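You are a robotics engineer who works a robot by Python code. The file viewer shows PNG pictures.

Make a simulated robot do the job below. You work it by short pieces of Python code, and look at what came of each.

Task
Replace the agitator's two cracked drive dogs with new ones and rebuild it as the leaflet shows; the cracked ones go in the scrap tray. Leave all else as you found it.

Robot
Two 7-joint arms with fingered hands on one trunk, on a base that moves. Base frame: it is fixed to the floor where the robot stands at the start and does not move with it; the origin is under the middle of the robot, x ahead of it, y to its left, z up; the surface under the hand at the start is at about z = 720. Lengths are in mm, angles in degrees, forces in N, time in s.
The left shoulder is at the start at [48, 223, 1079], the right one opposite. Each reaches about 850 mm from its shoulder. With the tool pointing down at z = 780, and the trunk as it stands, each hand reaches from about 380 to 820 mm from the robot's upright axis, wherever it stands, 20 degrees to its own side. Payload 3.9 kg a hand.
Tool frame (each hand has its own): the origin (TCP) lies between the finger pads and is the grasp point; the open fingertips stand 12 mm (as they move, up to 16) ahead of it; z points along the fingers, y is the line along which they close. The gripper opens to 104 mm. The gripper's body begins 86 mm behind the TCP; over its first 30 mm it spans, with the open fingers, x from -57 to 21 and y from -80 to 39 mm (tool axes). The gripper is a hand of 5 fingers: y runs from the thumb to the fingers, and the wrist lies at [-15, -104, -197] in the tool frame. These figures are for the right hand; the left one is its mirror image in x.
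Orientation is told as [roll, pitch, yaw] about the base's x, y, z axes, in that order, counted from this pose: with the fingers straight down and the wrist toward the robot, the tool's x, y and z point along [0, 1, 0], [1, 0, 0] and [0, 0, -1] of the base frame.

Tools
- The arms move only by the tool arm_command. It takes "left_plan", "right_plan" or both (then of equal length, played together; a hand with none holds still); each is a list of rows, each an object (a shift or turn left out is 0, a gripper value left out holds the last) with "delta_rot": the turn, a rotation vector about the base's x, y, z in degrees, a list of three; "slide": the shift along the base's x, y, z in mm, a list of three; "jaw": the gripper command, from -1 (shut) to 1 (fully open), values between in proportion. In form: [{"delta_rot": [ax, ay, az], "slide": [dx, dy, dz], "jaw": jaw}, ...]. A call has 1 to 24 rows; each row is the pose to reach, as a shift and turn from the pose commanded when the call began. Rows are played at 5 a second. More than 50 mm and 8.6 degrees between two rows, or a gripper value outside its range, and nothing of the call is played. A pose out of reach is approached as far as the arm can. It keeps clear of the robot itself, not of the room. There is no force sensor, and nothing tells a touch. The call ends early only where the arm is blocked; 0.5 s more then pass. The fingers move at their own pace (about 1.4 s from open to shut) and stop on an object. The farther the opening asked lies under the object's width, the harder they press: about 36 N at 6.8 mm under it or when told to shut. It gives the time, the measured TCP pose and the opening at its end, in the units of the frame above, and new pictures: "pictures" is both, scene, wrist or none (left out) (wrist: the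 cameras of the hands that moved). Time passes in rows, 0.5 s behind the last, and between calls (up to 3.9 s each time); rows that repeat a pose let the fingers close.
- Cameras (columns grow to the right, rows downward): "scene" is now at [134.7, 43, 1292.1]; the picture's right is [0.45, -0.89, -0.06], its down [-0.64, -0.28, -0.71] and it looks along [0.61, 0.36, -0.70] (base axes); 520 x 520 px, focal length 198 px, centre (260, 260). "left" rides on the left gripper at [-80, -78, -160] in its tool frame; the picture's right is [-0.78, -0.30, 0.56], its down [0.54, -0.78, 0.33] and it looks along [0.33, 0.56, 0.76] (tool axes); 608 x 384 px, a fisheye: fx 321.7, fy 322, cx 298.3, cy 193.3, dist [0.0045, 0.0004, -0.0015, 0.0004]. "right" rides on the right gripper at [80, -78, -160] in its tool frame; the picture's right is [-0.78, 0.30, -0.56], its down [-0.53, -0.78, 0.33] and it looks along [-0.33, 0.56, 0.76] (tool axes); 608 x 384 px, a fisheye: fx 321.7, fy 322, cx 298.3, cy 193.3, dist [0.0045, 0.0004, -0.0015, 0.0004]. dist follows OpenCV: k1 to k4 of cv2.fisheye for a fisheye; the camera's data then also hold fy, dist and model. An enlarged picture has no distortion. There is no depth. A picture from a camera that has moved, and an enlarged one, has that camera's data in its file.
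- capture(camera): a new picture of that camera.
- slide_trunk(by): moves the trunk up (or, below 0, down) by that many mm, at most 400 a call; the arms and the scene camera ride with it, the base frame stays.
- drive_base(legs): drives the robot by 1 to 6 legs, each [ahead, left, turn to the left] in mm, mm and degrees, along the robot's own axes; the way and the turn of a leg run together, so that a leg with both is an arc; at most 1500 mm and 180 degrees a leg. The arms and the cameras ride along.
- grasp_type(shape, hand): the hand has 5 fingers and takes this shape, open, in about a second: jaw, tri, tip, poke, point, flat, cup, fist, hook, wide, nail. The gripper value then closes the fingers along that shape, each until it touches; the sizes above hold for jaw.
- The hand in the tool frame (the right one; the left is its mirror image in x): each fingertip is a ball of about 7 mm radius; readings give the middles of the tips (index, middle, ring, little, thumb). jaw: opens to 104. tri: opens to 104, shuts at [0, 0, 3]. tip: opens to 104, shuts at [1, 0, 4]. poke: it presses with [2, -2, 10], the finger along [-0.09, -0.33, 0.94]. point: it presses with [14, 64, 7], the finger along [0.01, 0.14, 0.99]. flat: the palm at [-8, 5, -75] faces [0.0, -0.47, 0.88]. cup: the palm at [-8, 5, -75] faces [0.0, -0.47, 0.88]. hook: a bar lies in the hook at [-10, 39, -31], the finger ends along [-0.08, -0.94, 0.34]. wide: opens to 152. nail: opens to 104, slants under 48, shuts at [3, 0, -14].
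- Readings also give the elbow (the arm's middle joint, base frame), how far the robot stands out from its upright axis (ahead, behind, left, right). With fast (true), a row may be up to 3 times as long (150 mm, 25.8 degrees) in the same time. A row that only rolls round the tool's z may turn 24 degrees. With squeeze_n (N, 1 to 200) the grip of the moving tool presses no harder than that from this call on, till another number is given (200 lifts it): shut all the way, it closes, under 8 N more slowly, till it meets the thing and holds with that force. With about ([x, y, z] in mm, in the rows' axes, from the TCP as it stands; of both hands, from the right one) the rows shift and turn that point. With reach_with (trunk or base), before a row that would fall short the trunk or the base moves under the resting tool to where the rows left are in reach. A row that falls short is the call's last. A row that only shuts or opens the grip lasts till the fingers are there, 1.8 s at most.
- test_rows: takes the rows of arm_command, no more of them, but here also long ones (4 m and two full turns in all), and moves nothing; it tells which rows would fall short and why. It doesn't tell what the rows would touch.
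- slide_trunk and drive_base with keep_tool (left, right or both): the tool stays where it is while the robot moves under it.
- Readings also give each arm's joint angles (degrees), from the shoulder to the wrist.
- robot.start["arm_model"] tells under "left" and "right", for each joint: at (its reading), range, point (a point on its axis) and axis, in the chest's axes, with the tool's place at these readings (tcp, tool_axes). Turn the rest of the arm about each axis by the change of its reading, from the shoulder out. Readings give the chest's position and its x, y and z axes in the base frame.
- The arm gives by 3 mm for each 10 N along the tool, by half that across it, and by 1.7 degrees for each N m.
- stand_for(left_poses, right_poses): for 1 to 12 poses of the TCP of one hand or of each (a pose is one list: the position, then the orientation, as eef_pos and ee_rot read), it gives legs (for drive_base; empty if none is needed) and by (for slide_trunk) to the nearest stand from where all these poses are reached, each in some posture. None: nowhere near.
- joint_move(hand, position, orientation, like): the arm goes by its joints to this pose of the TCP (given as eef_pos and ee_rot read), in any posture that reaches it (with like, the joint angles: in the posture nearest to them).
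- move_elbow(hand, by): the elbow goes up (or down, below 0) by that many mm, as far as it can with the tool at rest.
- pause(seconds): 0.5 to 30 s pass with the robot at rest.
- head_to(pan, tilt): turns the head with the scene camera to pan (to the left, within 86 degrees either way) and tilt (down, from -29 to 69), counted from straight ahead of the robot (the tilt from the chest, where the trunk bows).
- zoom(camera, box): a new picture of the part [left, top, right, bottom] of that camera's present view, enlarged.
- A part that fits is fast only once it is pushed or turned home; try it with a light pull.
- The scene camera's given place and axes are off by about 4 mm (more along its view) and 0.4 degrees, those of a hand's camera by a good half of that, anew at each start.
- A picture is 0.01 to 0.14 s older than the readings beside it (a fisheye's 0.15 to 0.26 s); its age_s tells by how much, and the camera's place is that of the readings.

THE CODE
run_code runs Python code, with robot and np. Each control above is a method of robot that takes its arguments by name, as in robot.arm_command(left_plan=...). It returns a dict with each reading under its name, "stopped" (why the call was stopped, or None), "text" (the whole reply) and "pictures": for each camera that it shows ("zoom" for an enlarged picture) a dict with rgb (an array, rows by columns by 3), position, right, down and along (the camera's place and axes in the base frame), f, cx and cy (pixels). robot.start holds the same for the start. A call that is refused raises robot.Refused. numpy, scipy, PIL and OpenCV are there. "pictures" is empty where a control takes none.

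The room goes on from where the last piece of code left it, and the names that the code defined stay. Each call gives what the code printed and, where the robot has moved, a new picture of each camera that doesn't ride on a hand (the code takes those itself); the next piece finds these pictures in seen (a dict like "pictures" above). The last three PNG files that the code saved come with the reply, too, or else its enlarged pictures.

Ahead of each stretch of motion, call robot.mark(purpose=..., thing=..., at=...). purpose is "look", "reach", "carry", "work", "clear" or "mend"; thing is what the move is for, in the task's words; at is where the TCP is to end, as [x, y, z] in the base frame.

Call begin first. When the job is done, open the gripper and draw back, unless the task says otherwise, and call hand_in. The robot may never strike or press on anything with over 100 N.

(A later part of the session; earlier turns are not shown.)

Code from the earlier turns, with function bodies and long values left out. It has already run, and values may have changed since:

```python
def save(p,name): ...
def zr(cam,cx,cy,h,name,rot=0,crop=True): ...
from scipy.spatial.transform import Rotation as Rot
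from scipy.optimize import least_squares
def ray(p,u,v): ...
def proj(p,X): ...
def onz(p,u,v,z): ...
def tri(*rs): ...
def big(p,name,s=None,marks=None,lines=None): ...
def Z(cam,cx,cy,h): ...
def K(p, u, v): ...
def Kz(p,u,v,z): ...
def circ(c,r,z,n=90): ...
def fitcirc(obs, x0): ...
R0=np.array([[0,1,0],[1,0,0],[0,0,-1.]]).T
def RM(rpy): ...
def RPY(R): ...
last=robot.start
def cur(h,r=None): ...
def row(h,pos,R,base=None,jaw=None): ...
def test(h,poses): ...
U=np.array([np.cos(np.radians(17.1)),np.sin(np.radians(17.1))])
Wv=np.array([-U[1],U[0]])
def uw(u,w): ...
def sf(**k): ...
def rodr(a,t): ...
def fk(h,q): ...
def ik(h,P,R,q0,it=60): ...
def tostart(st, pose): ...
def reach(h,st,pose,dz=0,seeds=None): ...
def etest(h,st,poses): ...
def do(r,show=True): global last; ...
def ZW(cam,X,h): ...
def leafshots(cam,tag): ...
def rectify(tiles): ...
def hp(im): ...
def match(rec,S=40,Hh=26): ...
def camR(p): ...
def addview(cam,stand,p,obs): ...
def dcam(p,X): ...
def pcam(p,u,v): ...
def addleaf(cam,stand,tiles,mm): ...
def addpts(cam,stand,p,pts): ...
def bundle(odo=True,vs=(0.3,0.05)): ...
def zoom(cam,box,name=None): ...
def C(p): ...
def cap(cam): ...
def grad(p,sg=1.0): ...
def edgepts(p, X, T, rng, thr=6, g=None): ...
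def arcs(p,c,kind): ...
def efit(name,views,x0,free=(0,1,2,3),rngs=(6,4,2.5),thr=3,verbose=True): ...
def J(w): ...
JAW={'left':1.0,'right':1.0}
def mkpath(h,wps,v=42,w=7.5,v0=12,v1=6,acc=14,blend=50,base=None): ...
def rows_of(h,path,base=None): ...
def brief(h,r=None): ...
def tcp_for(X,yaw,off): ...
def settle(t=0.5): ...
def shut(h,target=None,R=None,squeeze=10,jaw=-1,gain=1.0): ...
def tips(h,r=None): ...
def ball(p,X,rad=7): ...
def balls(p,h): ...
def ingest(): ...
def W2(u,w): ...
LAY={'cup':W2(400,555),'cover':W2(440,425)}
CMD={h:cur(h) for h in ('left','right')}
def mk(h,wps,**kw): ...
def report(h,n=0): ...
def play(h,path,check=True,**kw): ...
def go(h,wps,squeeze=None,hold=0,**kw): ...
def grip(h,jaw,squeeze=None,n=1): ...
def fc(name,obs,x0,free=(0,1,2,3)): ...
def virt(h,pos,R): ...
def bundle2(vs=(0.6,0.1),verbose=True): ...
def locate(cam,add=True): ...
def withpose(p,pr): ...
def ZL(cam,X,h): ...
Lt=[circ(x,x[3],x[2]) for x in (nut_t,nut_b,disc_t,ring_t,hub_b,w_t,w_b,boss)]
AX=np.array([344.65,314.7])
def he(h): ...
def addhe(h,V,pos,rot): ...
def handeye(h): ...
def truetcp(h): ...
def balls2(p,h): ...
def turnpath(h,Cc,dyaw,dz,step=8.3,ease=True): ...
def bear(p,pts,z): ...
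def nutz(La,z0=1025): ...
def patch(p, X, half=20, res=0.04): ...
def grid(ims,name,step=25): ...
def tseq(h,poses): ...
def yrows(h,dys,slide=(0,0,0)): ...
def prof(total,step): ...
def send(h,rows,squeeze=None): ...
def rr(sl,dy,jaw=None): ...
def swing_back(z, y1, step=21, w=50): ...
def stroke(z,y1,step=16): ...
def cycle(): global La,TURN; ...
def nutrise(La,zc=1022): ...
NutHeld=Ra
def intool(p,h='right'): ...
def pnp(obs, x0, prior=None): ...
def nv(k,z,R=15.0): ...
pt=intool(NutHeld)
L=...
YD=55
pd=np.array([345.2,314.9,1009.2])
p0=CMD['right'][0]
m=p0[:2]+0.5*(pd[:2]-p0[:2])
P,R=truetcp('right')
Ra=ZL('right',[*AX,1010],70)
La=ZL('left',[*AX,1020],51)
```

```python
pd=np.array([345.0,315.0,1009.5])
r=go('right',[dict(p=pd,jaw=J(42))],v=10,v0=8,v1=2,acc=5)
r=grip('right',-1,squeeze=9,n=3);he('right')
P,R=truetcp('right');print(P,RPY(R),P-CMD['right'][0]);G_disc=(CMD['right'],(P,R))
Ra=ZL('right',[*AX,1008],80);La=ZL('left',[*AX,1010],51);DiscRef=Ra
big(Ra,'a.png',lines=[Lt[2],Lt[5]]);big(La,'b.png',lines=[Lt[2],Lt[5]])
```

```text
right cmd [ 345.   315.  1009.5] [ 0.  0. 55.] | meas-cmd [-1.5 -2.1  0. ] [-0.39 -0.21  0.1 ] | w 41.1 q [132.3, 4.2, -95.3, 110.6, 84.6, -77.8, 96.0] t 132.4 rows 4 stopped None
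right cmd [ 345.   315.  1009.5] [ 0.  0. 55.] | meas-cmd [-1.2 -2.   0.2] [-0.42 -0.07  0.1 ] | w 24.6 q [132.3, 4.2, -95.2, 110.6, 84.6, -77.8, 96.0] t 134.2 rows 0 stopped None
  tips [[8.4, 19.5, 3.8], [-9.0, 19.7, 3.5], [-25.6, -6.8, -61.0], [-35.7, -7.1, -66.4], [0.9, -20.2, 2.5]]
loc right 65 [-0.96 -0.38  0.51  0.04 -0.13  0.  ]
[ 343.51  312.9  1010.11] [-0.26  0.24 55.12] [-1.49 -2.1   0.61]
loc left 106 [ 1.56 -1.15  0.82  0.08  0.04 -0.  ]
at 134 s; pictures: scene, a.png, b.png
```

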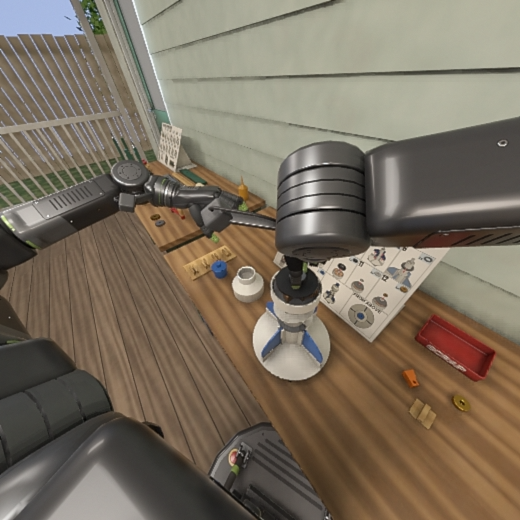

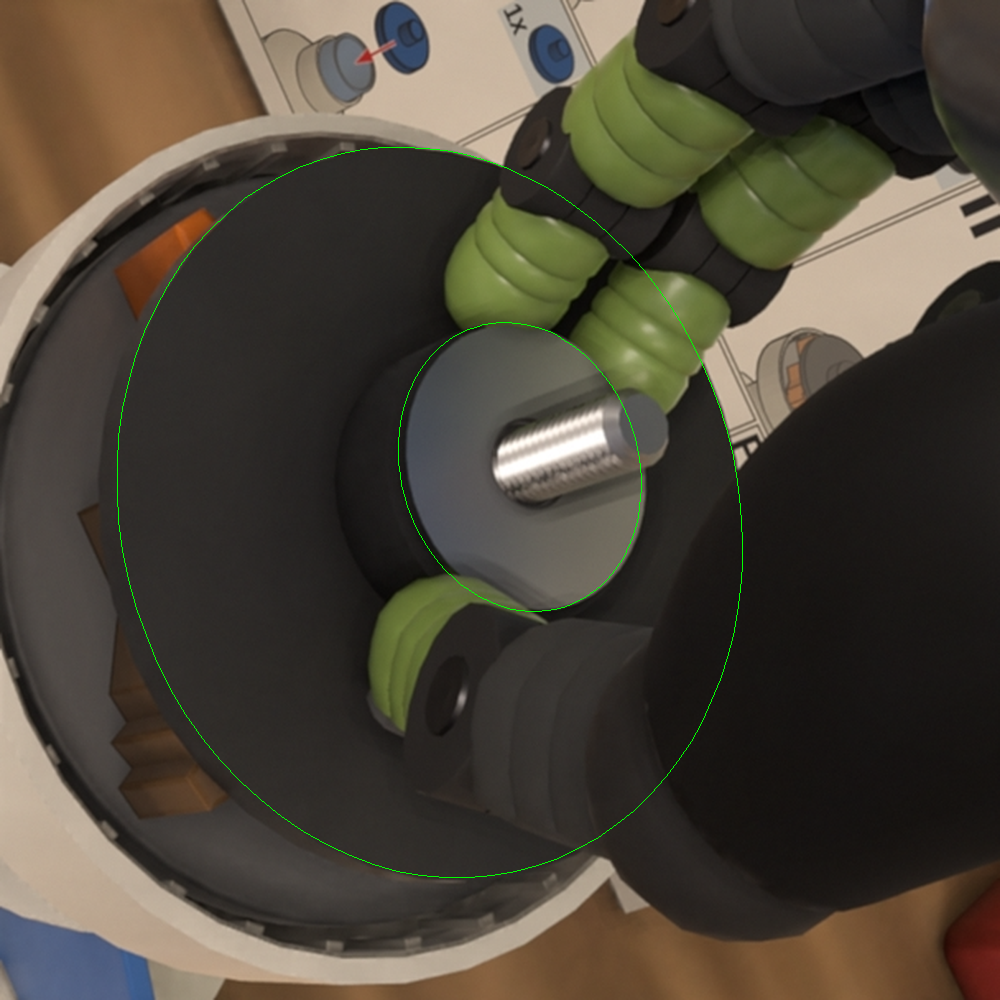

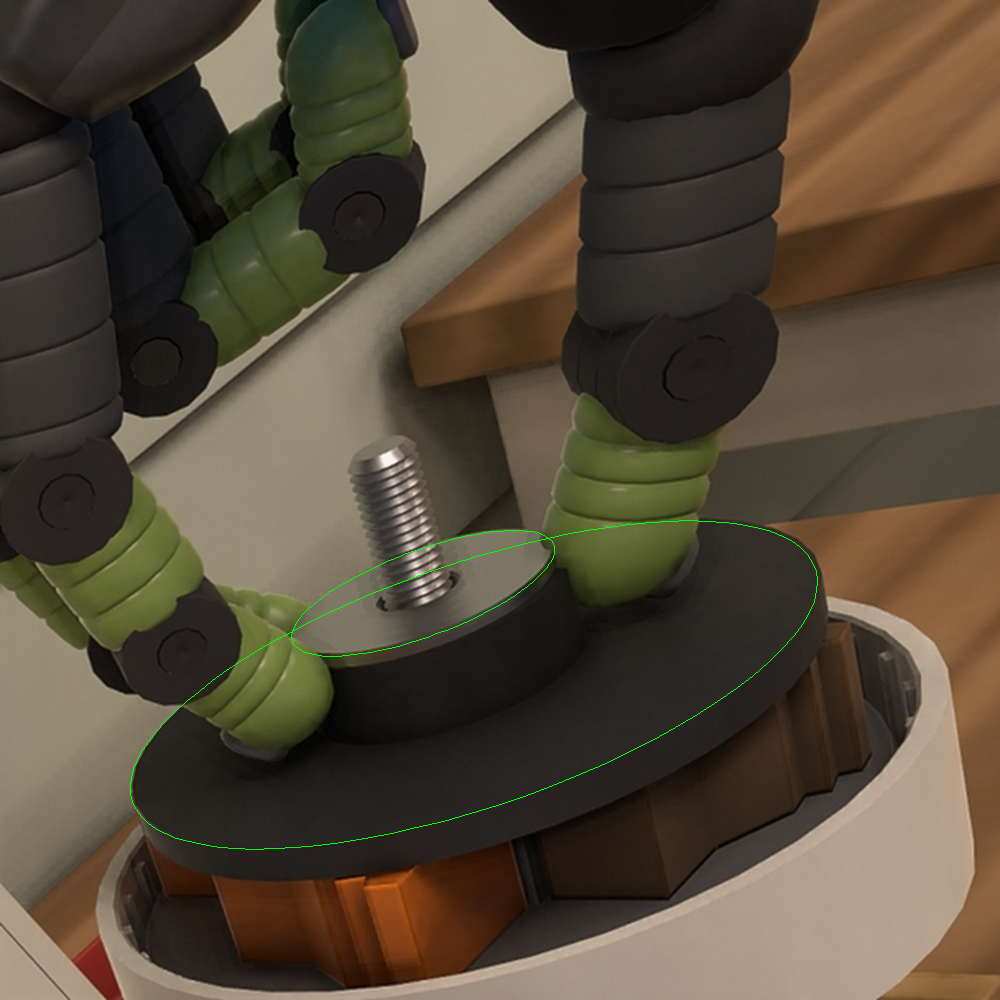

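```python
LAY['disc']=np.array([478,192.])
robot.mark(purpose='carry',thing='disc with washer',at=[*LAY['disc'],738])
r=go('right',[dict(p=pd+[-1.2,-1.6,3],b=0),dict(p=pd+[-1.2,-1.6,14])],v=4,v0=3,v1=4,acc=3);he('right')
P,R=truetcp('right');print(P,RPY(R),P-CMD['right'][0])
Ra=ZL('right',[*AX,1022],80);La=ZL('left',[*AX,1015],51)
big(Ra,'a.png');big(La,'b.png')
```

```text
right cmd [ 343.8  313.4 1023.5] [ 0.  0. 55.] | meas-cmd [0.6 0.4 2.9] [-0.34 -0.13  0.1 ] | w 24.4 q [133.2, 4.7, -93.7, 109.4, 86.4, -78.8, 94.1] t 135.4 rows 4 stopped None
loc right 65 [-1.71 -0.27 -1.94 -0.02 -0.07 -0.03]
[ 343.4   313.42 1024.22] [-0.27  0.21 55.1 ] [-0.4   0.02  0.72]
loc left 106 [ 1.39 -1.14  0.76  0.09  0.03  0.  ]
at 135 s; pictures: scene, a.png, b.png
```

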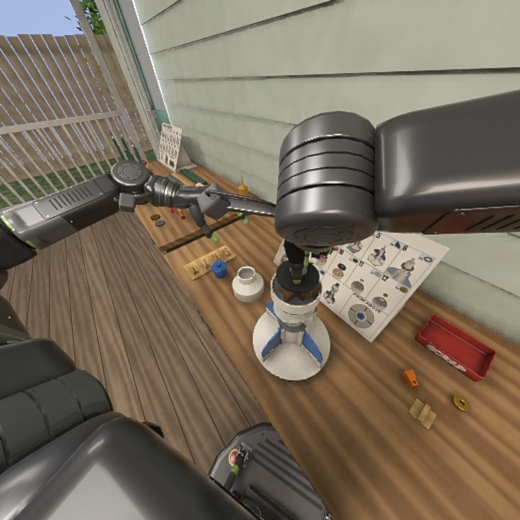

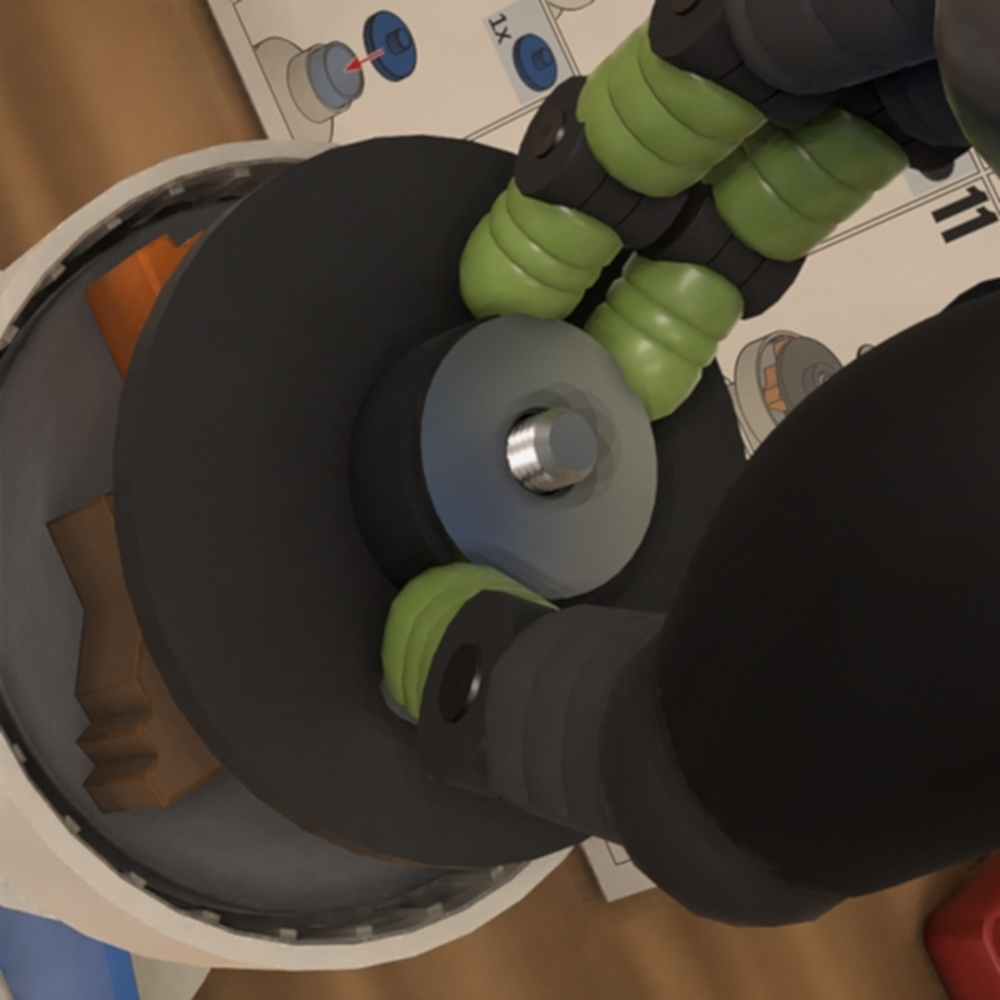

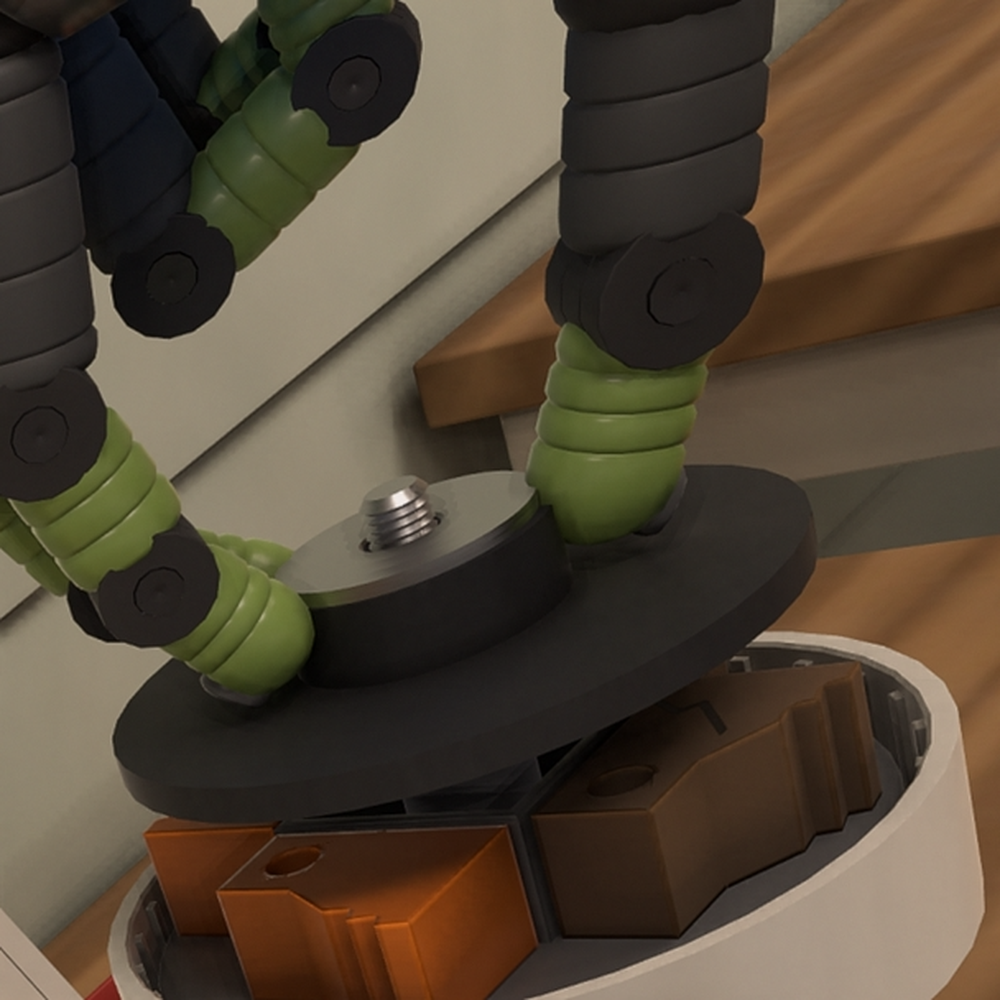

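```python
p0=CMD['right'][0];c=LAY['disc'];m=p0[:2]+0.92*(c-p0[:2])
r=go('right',[dict(p=[*p0[:2],1052],v=9,b=0),dict(p=[*p0[:2],1072],b=12),dict(p=[*m,1062],b=60),dict(p=[*c,900],b=40),dict(p=[*c,750],b=0),dict(p=[*c,737.4],v=5)],v0=5,v1=2,acc=9,v=42)
he('right')
Ra=ZW('right',CMD['right'][0]+[0,0,-5],85);big(C(Ra),'a.png');DiscDown=Ra
S5=ZL('scene',[*AX,990],32);L5=ZL('left',[*AX,990],60);big(S5,'b.png');big(L5,'c.png')
```

```text
right cmd [478.  192.  737.4] [ 0.  0. 55.] | meas-cmd [-0.6 -1.2  1.6] [-0.42 -0.07  0.1 ] | w 0.0 q [95.4, 32.8, -120.3, 128.7, 28.3, -70.5, 102.1] t 140.0 rows 21 stopped None
loc scene 127 [ 0.13  0.06 -0.08 -0.03 -0.02 -0.  ]
loc left 106 [ 1.35 -1.45  0.69  0.05  0.   -0.02]
at 140 s; pictures: scene, a.png, b.png, c.png
```

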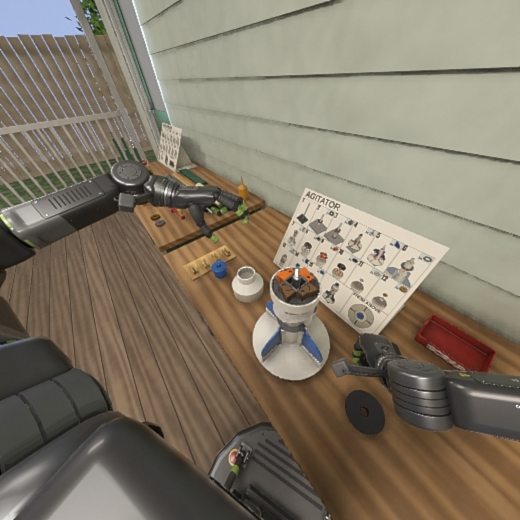

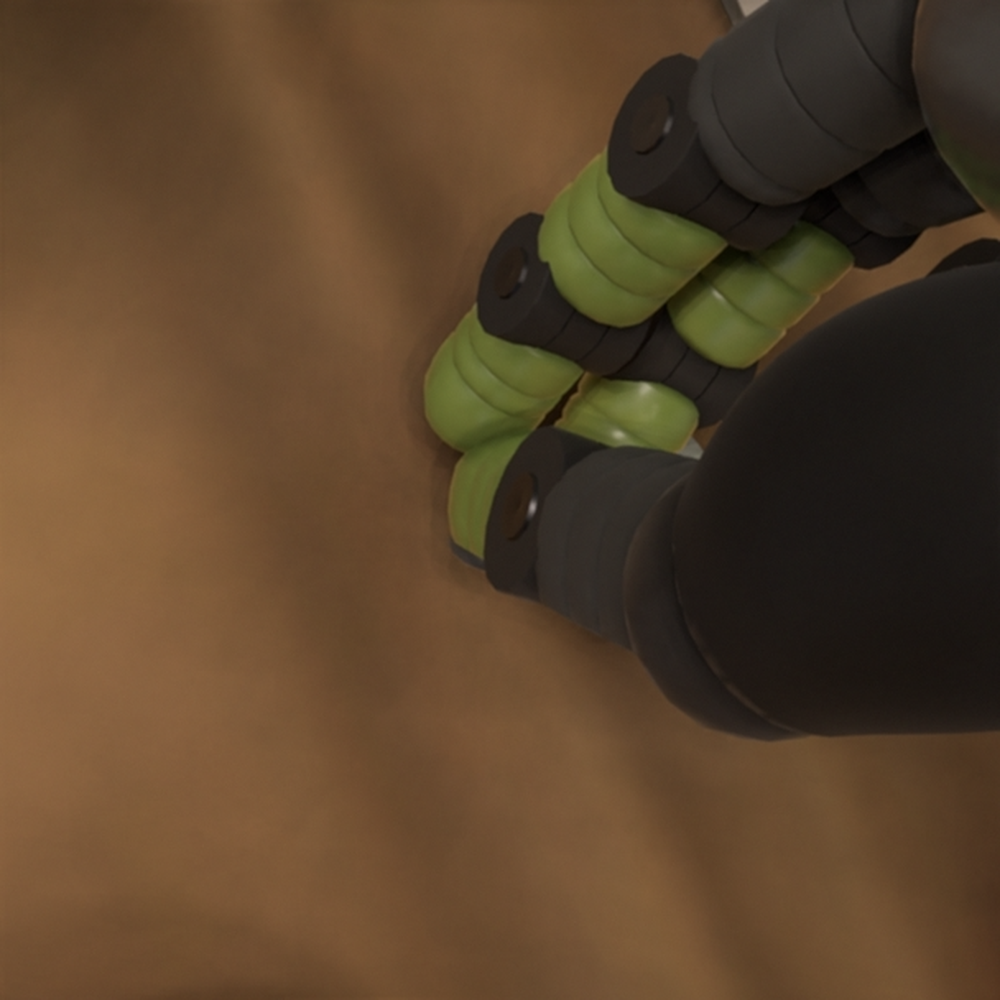

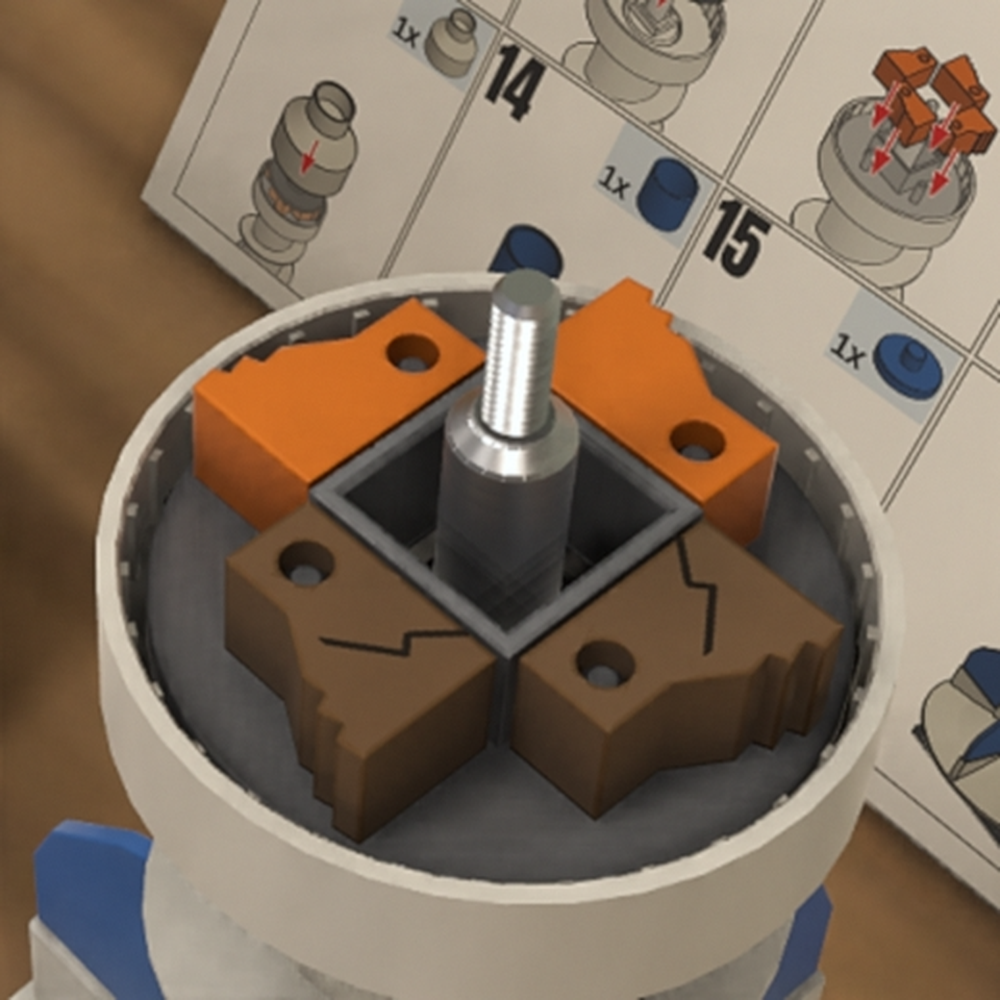

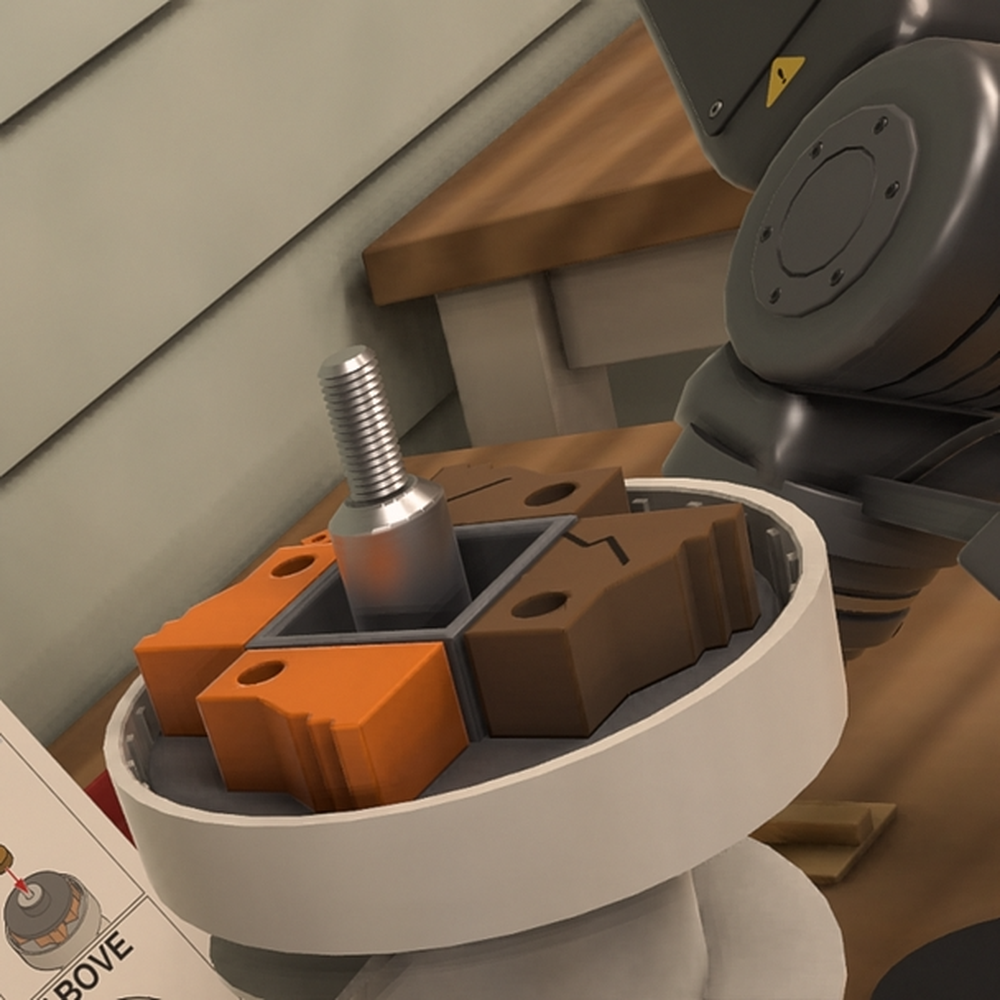

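```python
print(last['right_fingertips'])
save(cap('right'),'a.png')
p=withpose(Z('scene',365,400,45),locate('scene'));big(p,'b.png');Sdisc=p
save(cap('left'),'c.png')
print(Kz(p,500,620,730))
```

```text
[[9.7, 4.8, 3.8], [-8.8, 2.6, 3.8], [-25.6, -6.7, -58.4], [-35.5, -9.3, -64.1], [0.0, -3.4, 3.1]]
[424.72 108.55 730.  ]
at 140 s; pictures: a.png, b.png, c.png
```

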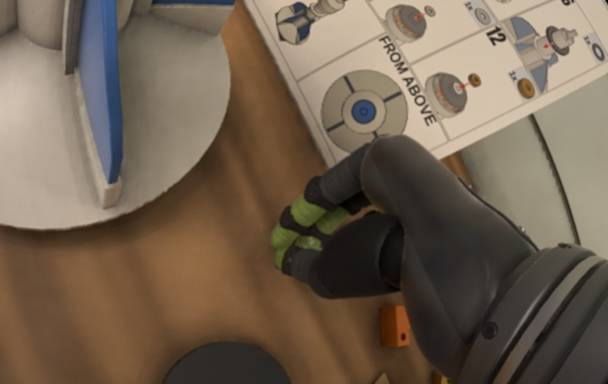

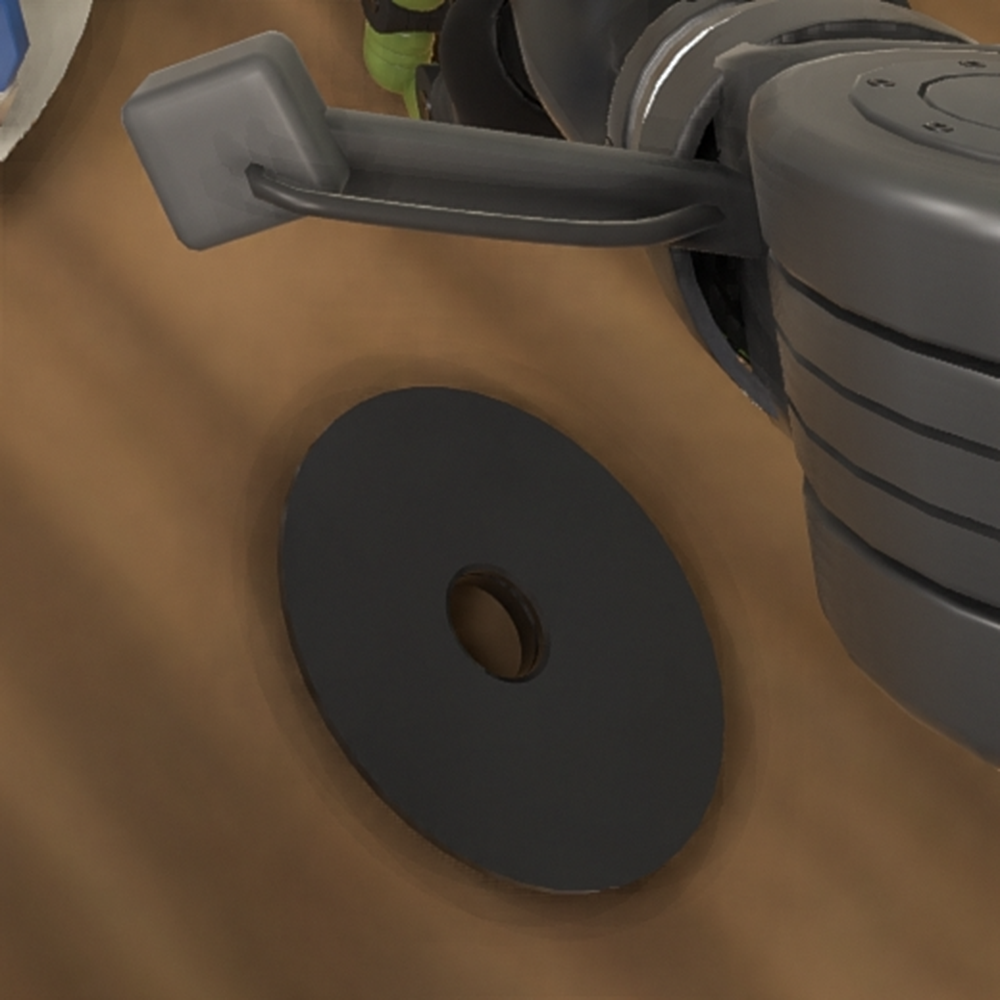

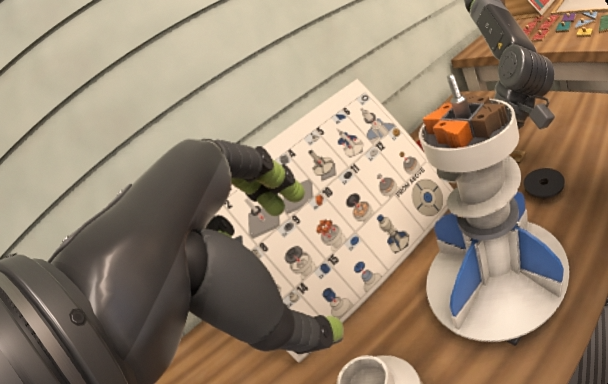

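```python
print('grey bit',Kz(C(DiscDown),692,450,722))
pairs={'N_A':[(310,504),(466,628)],'N_D':[(226,558),(567,627)],'N_C':[(362,755),(742,505)],'N_B':[(496,660),(583,517)],'N_H':[(306,562),(539,604)],'N_Dbot':[(225,641),(589,737)],'N_Cbot':[(358,842),(760,623)],
'R_D':[(610,733),(620,467)],'R_H':[(605,663),(551,494)],'R_A':[(520,664),(575,514)],
'Lf_B':[(309,484),(443,644)],'Lf_C':[(195,384),(362,726)],'Lf_H':[(413,353),(261,672)],'Lf_D':[(416,298),(197,697)],'F_H':[(698,441),(293,565)],'F_C':[(630,277),(135,648)],
'h1':[(310,492),(453,640)],'h2':[(510,655),(575,513)],'stud':[(527,288),(346,358)]}
DP={}
for k,(a,b) in pairs.items():
    X,e=tri(K(S5,*a),K(L5,*b));DP[k]=X;d=X[:2]-AX;print(k,X,np.round(e[0],2),'u,w',round(d@U,1),round(d@Wv,1))
for k,a in {'R_B':(703,517),'R_C':(842,625),'h3':(703,511),'R_Dbot':(599,819)}.items():
    X=Kz(S5,*a,DP['N_H'][2] if 'bot' not in k else DP['N_Dbot'][2]);DP[k]=X;d=X[:2]-AX;print(k,X,'u,w',round(d@U,1),round(d@Wv,1))
```

```text
grey bit [514.54 192.05 722.  ]
N_A [322.73 323.75 992.31] 0.28 u,w -18.3 15.1
N_D [309.43 320.05 992.13] 0.09 u,w -32.1 15.5
N_C [311.76 287.96 991.84] 0.04 u,w -39.3 -15.9
N_B [332.19 293.72 992.01] 0.07 u,w -18.1 -16.4
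N_H [318.2  315.77 992.07] 0.07 u,w -25.0 8.8
N_Dbot [309.54 320.58 974.51] 0.3 u,w -31.8 15.9
N_Cbot [312.02 288.28 973.13] 0.27 u,w -39.0 -15.7
R_D [339.27 279.55 991.77] 0.07 u,w -15.5 -32.0
R_H [343.51 288.21 992.05] 0.0 u,w -8.9 -25.0
R_A [334.78 292.47 991.56] 0.19 u,w -16.0 -18.3
Lf_B [324.09 327.04 991.55] 0.03 u,w -16.0 17.8
Lf_C [317.65 347.48 991.71] 0.35 u,w -16.2 39.3
Lf_H [345.76 341.09 991.97] 0.08 u,w 8.8 24.9
Lf_D [350.56 349.6  991.87] 0.01 u,w 15.9 31.6
F_H [371.15 313.51 992.02] 0.11 u,w 25.0 -8.9
F_C [377.63 341.42 991.95] 0.07 u,w 39.4 15.8
h1 [323.59 325.79 991.55] 0.01 u,w -16.9 16.8
h2 [333.84 293.43 992.41] 0.04 u,w -16.6 -17.1
stud [ 344.6   314.75 1029.78] 0.1 u,w -0.0 0.1
R_B [365.25 302.61 992.07] u,w 16.1 -17.6
R_C [371.53 281.98 992.07] u,w 16.1 -39.2
h3 [365.74 303.42 992.07] u,w 16.8 -17.0
R_Dbot [339.42 279.29 974.51] u,w -15.4 -32.3
at 140 s; pictures: none, as the robot has not moved
```

```python
def agi(u,w,z): return np.array([*(AX+u*U+w*Wv),z])
YNd=107.1
gN=agi(-26.3,-0.8,989.5);print(gN)
robot.mark(purpose='reach',thing='cracked drive dog (near)',at=gN.tolist())
p0=CMD['right'][0]
r=go('right',[dict(p=p0+[0,0,120],b=60),dict(p=[455,205,1085],yaw=90,b=70),dict(p=gN+[0,0,85],yaw=YNd)],v0=10,v1=8,acc=10,v=45)
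r=do(robot.grasp_type(shape='tip',hand='right'),False);JAW['right']=1.0;report('right');print(r['right_fingertips'])
r=go('right',[dict(p=gN+[0,0,50],jaw=J(44),b=0),dict(p=gN+[0,0,19])],v=11,v0=8,v1=3,acc=5,hold=1);he('right');print(r['right_fingertips'])
P,R=truetcp('right');print(P,RPY(R),P-CMD['right'][0])
def tipballs(p,h='right'):
    P,R=truetcp(h);return [ball(p,X) for X in (P+np.array(last[h+'_fingertips'])@R.T)[[0,4]]]
Ra=ZL('right',agi(-26,0,995),70);La=ZL('left',agi(-20,0,1000),51)
big(Ra,'a.png',lines=tipballs(Ra));big(La,'b.png',lines=tipballs(La))
Sw=ZL('scene',[500,160,722],50);big(Sw,'c.png')
```

```text
[319.75 306.2  989.5 ]
right cmd [ 319.75  306.2  1074.5 ] [  0.    0.  107.1] | meas-cmd [-0.15  1.    0.6 ] [-0.13 -0.25  0.1 ] | w 0.0 q [129.4, 14.7, -86.5, 105.7, 104.3, -60.0, 31.7] t 143.3 rows 14 stopped None
right cmd [ 319.75  306.2  1074.5 ] [  0.    0.  107.1] | meas-cmd [0.25 0.6  0.6 ] [-0.04 -0.22  0.1 ] | w 90.7 q [129.4, 14.8, -86.5, 105.8, 104.2, -59.9, 31.8] t 144.2 rows 0 stopped None
[[0.9, 55.9, 2.5], [-9.0, -5.2, -44.9], [-25.2, -7.1, -57.1], [-37.3, -5.9, -64.9], [0.4, -55.2, 3.0]]
right cmd [ 319.75  306.2  1008.5 ] [  0.    0.  107.1] | meas-cmd [-0.55  0.6  -1.  ] [-0.13 -0.25  0.  ] | w 44.1 q [124.6, 14.6, -92.7, 112.0, 94.0, -53.5, 38.2] t 146.4 rows 8 stopped None
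[[-0.5, 29.0, 3.8], [-8.7, -3.2, -46.9], [-25.1, -6.2, -55.8], [-36.3, -7.9, -61.5], [0.4, -28.7, 3.4]]
loc right 20 [-1.39 -1.51  0.15  0.02  0.14  0.01]
[ 319.59  305.26 1007.44] [ -0.3   0.2 107.1] [-0.15 -0.94 -1.06]
loc left 106 [ 1.28 -1.58  0.76  0.05 -0.   -0.01]
loc scene 59 [-0.45  0.29 -0.4  -0.    0.04 -0.01]
at 146 s; pictures: scene, a.png, b.png, c.png
```

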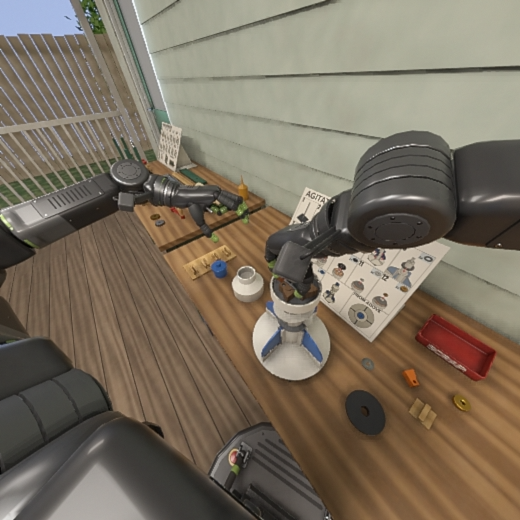

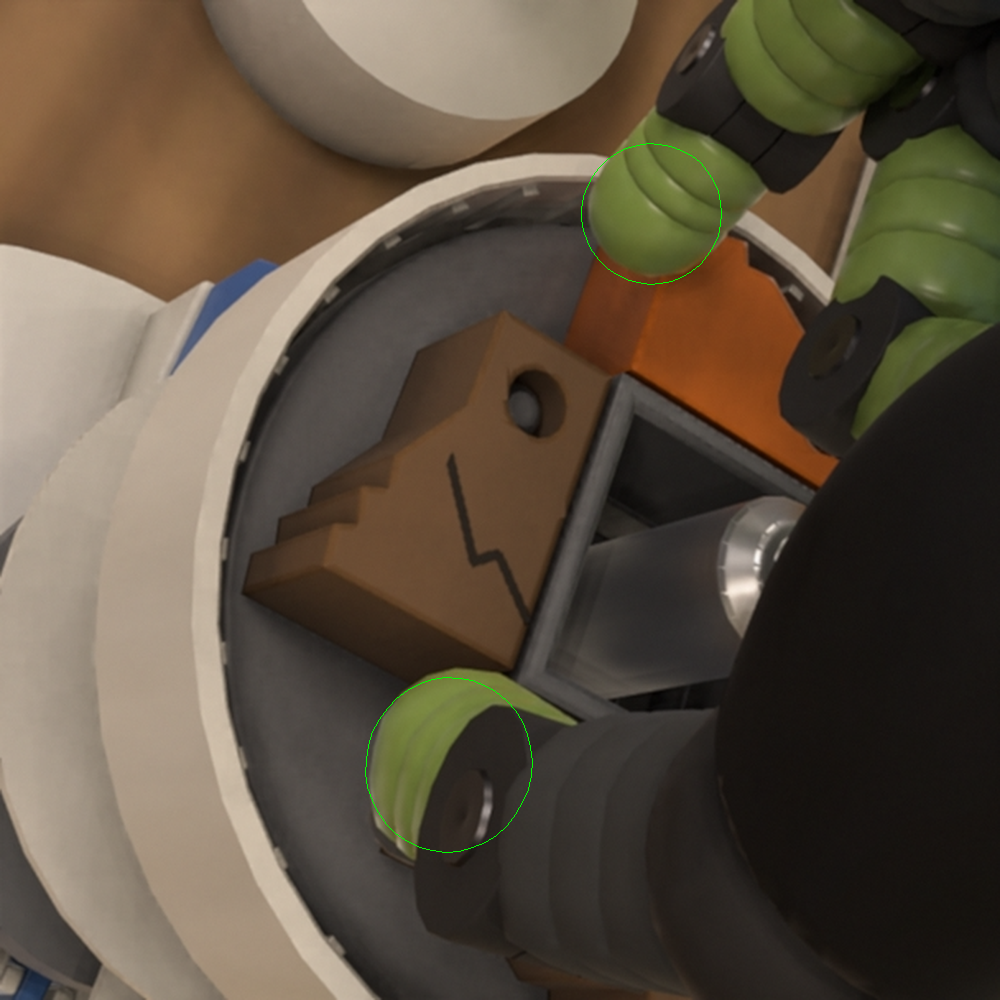

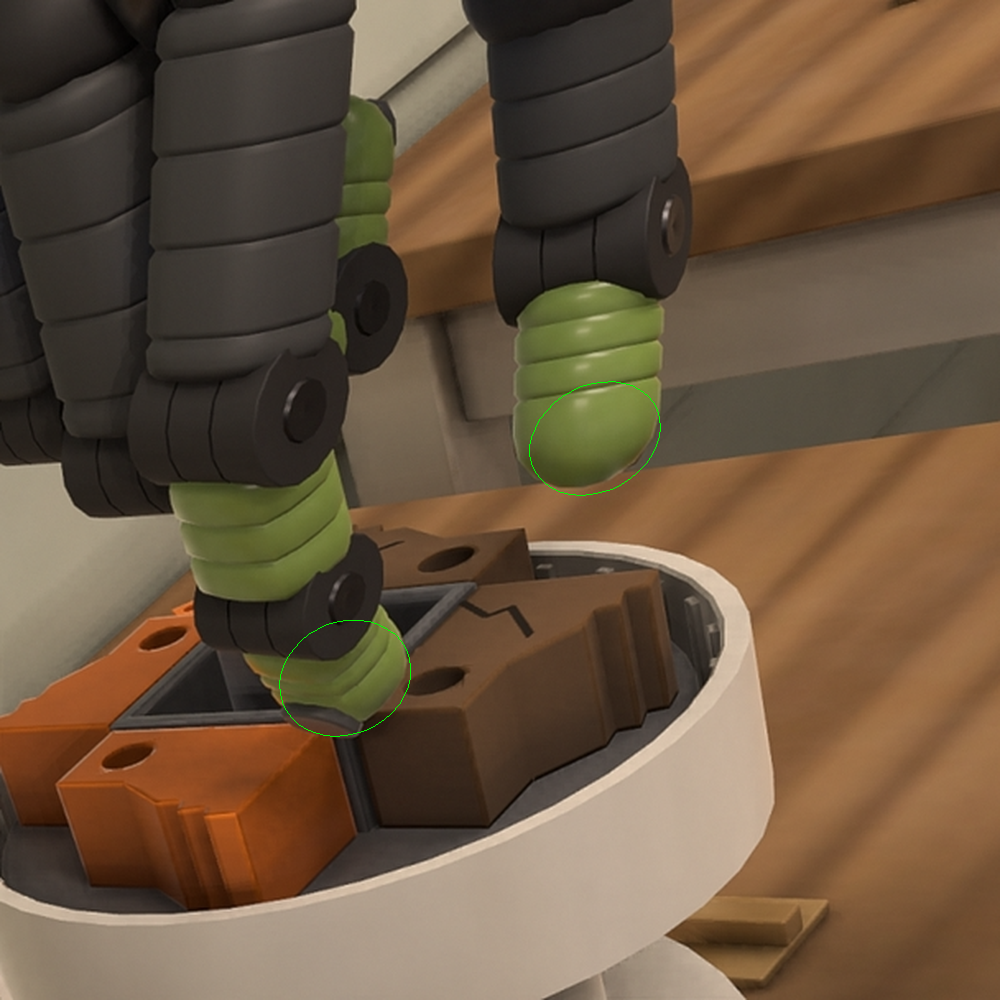

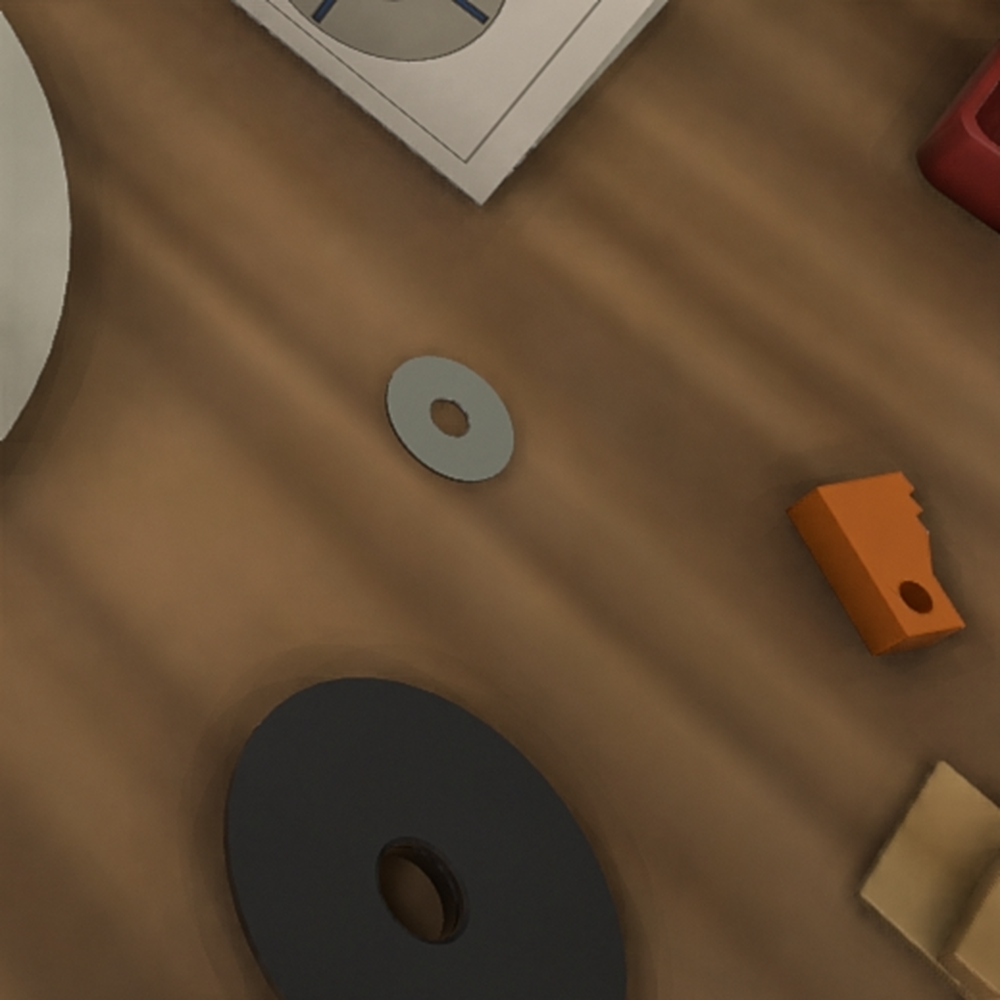

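```python
La=ZL('left',[*AX,1035],60);Sa=ZL('scene',[*AX,1035],30);Ra=ZL('right',[*AX,1040],90)
stud=[circ(AX,4,1029.5),circ(AX,4,1010),circ(AX,4,1047.5)]
def allballs(p,h='right'):
    P,R=truetcp(h);return [ball(p,X) for X in (P+np.array(last[h+'_fingertips'])@R.T)]
big(La,'a.png',lines=stud+allballs(La));big(Sa,'b.png',lines=stud+allballs(Sa));big(Ra,'c.png',lines=stud+allballs(Ra))
```

```text
at 146 s; pictures: a.png, b.png, c.png
```

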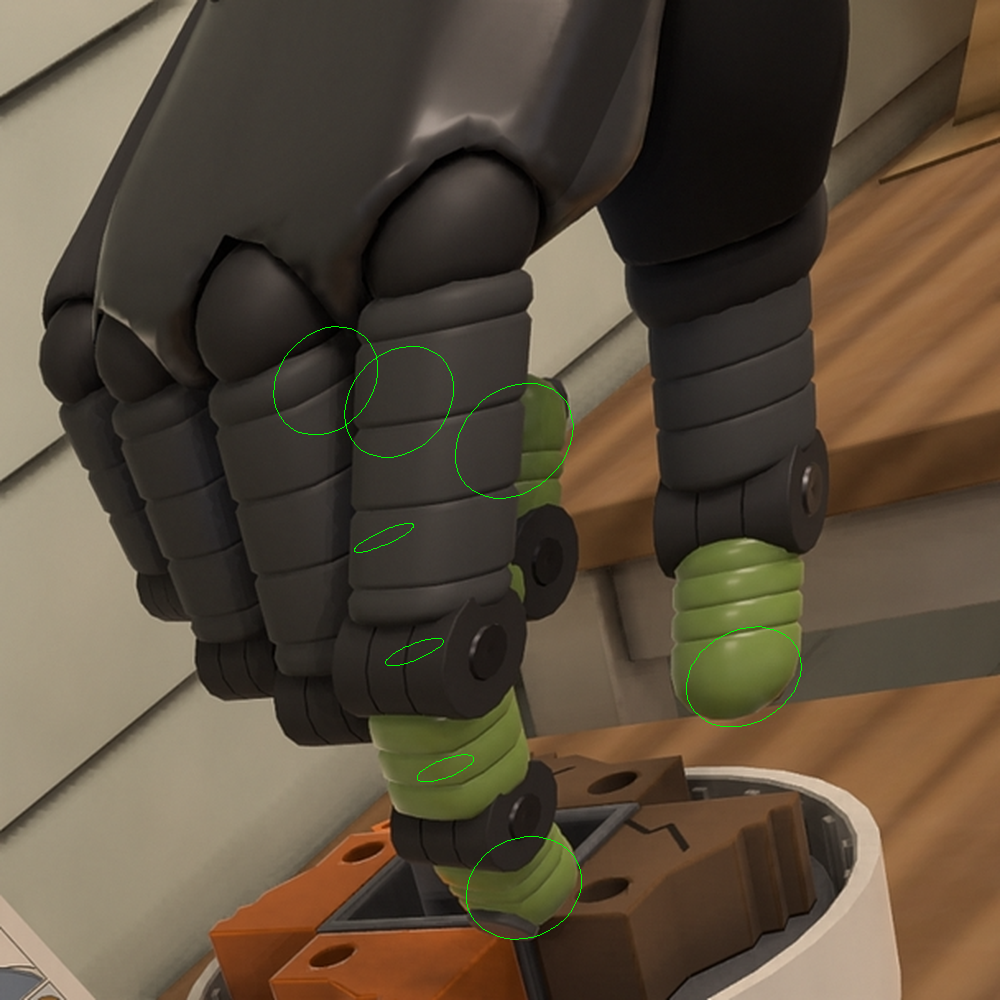

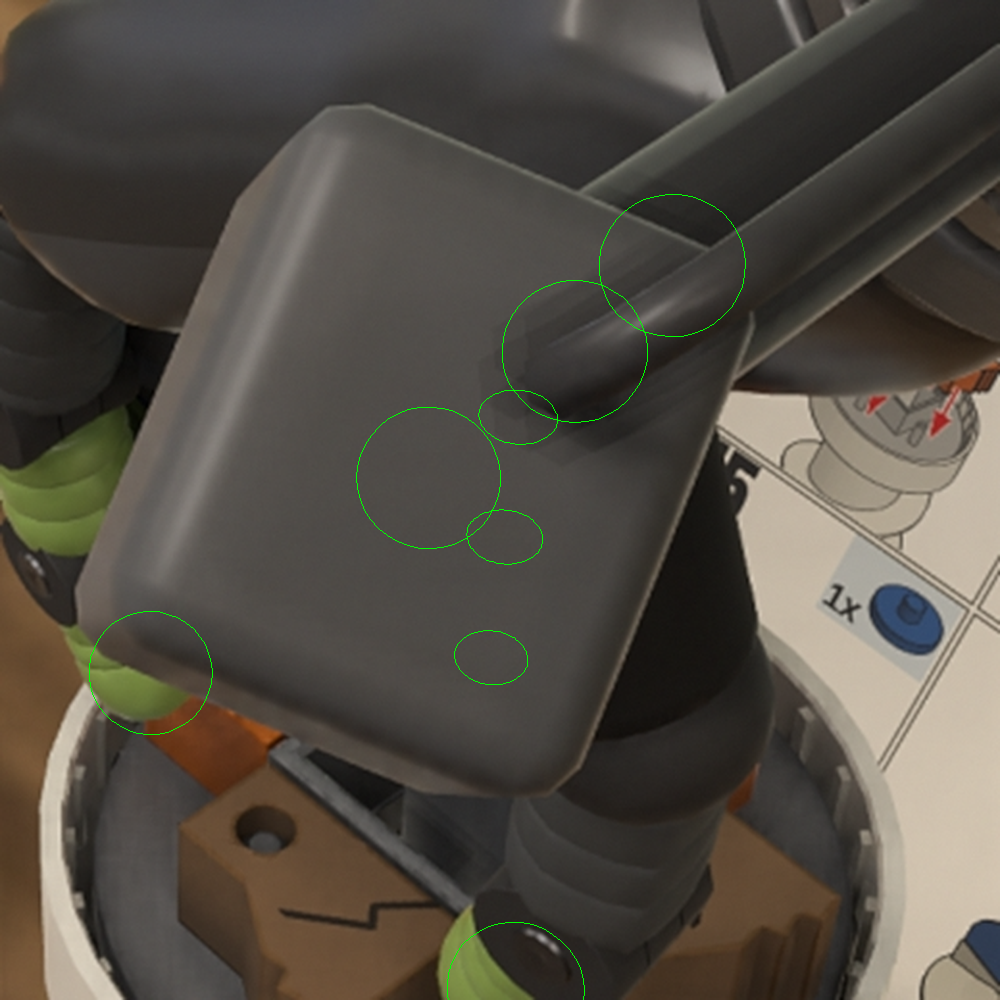

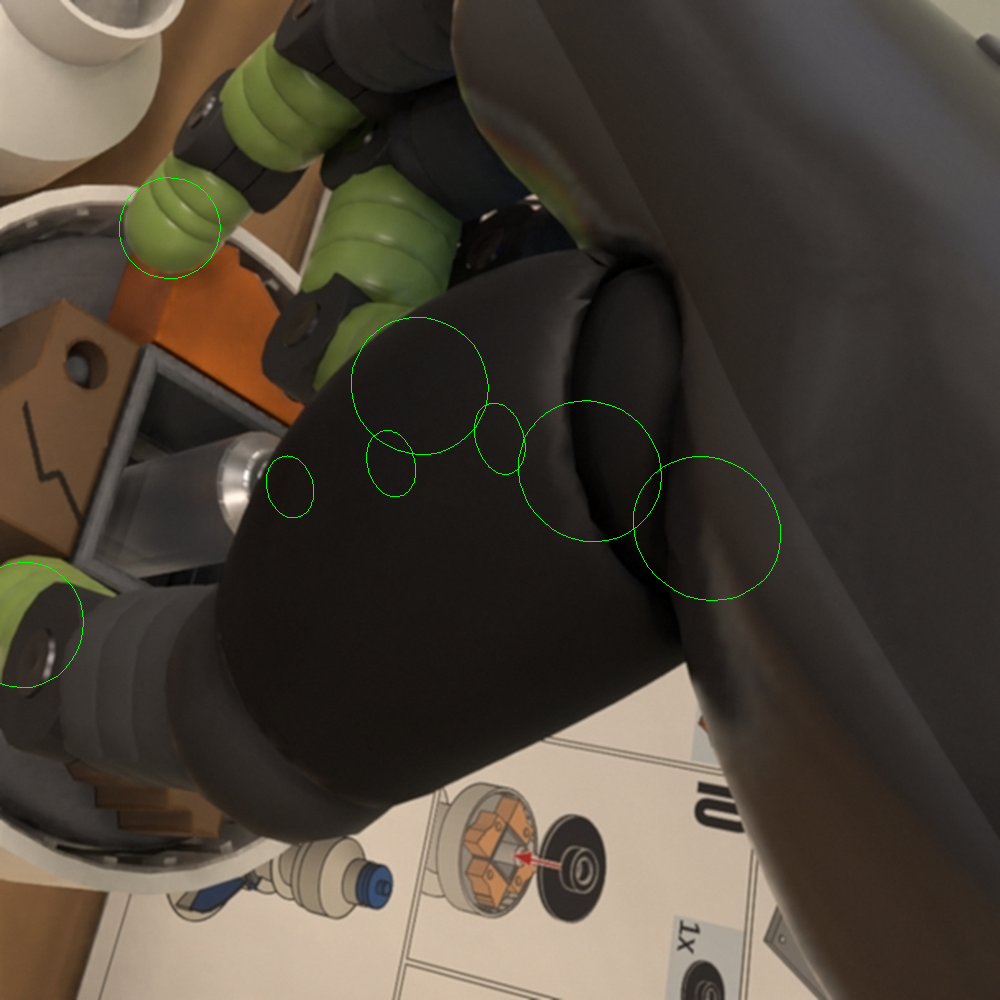

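```python
P,R=truetcp('right')
for n,a,b in (('mid DIP',(547,561),(300,323)),('idx DIP',(524,816),(205,113)),('thumb IP',(811,490),(38,657))):
    X,e=tri(K(La,*a),K(Ra,*b));print(n,R.T@(X-P),e[0])
print('stud top in tool at grasp',R.T@(np.array([*AX,1029.6])-gN))
```

```text
mid DIP [ -2.43   4.77 -32.3 ] 0.36245250787637723
idx DIP [  7.76  37.22 -11.61] 0.08685139597427291
thumb IP [  8.39 -37.63 -18.89] 0.17205977380569148
stud top in tool at grasp [-26.51   0.66 -39.96]
at 146 s; pictures: none, as the robot has not moved
```

```python
def lean(yaw,a):
    y=np.array([np.cos(np.radians(yaw)),np.sin(np.radians(yaw)),0]);return Rot.from_rotvec(y*a,degrees=True).as_matrix()@RM([0,0,yaw])
RN=lean(YNd,-20);print(RN[:,2])
bN=agi(-26.4,-0.3,986.0)   # middle between the two fingertip balls
TIPO=np.array([0,0,3.6])
gN=bN-RN@TIPO;print(gN)
r=go('right',[dict(p=gN+[0,0,15],R=RN,b=0),dict(p=gN+[0,0,9],v=4)],v0=20,v1=3,acc=20,hold=1);he('right')
P,R=truetcp('right');print(P,RPY(R),P-CMD['right'][0])
Ra=ZL('right',agi(-26,0,990),60);La=ZL('left',agi(-20,0,1010),60)
big(Ra,'a.png',lines=tipballs(Ra));big(La,'b.png',lines=tipballs(La))
```

```text
[ 0.33  0.1  -0.94]
[318.33 306.29 989.38]
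right cmd [318.33 306.29 998.38] [-20.    0.  107.1] | meas-cmd [ 0.27 -0.09  0.32] [-0.32  0.01 -0.  ] | w 44.1 q [133.8, 6.8, -98.0, 117.9, 78.6, -58.2, 50.3] t 148.0 rows 7 stopped None
loc right 25 [-1.21  0.07  0.08  0.1   0.12 -0.05]
[318.76 305.79 998.19] [-20.     0.26 107.09] [ 0.43 -0.5  -0.2 ]
loc left 106 [ 1.39 -1.59  0.44  0.03  0.01 -0.  ]
at 148 s; pictures: scene, a.png, b.png
```

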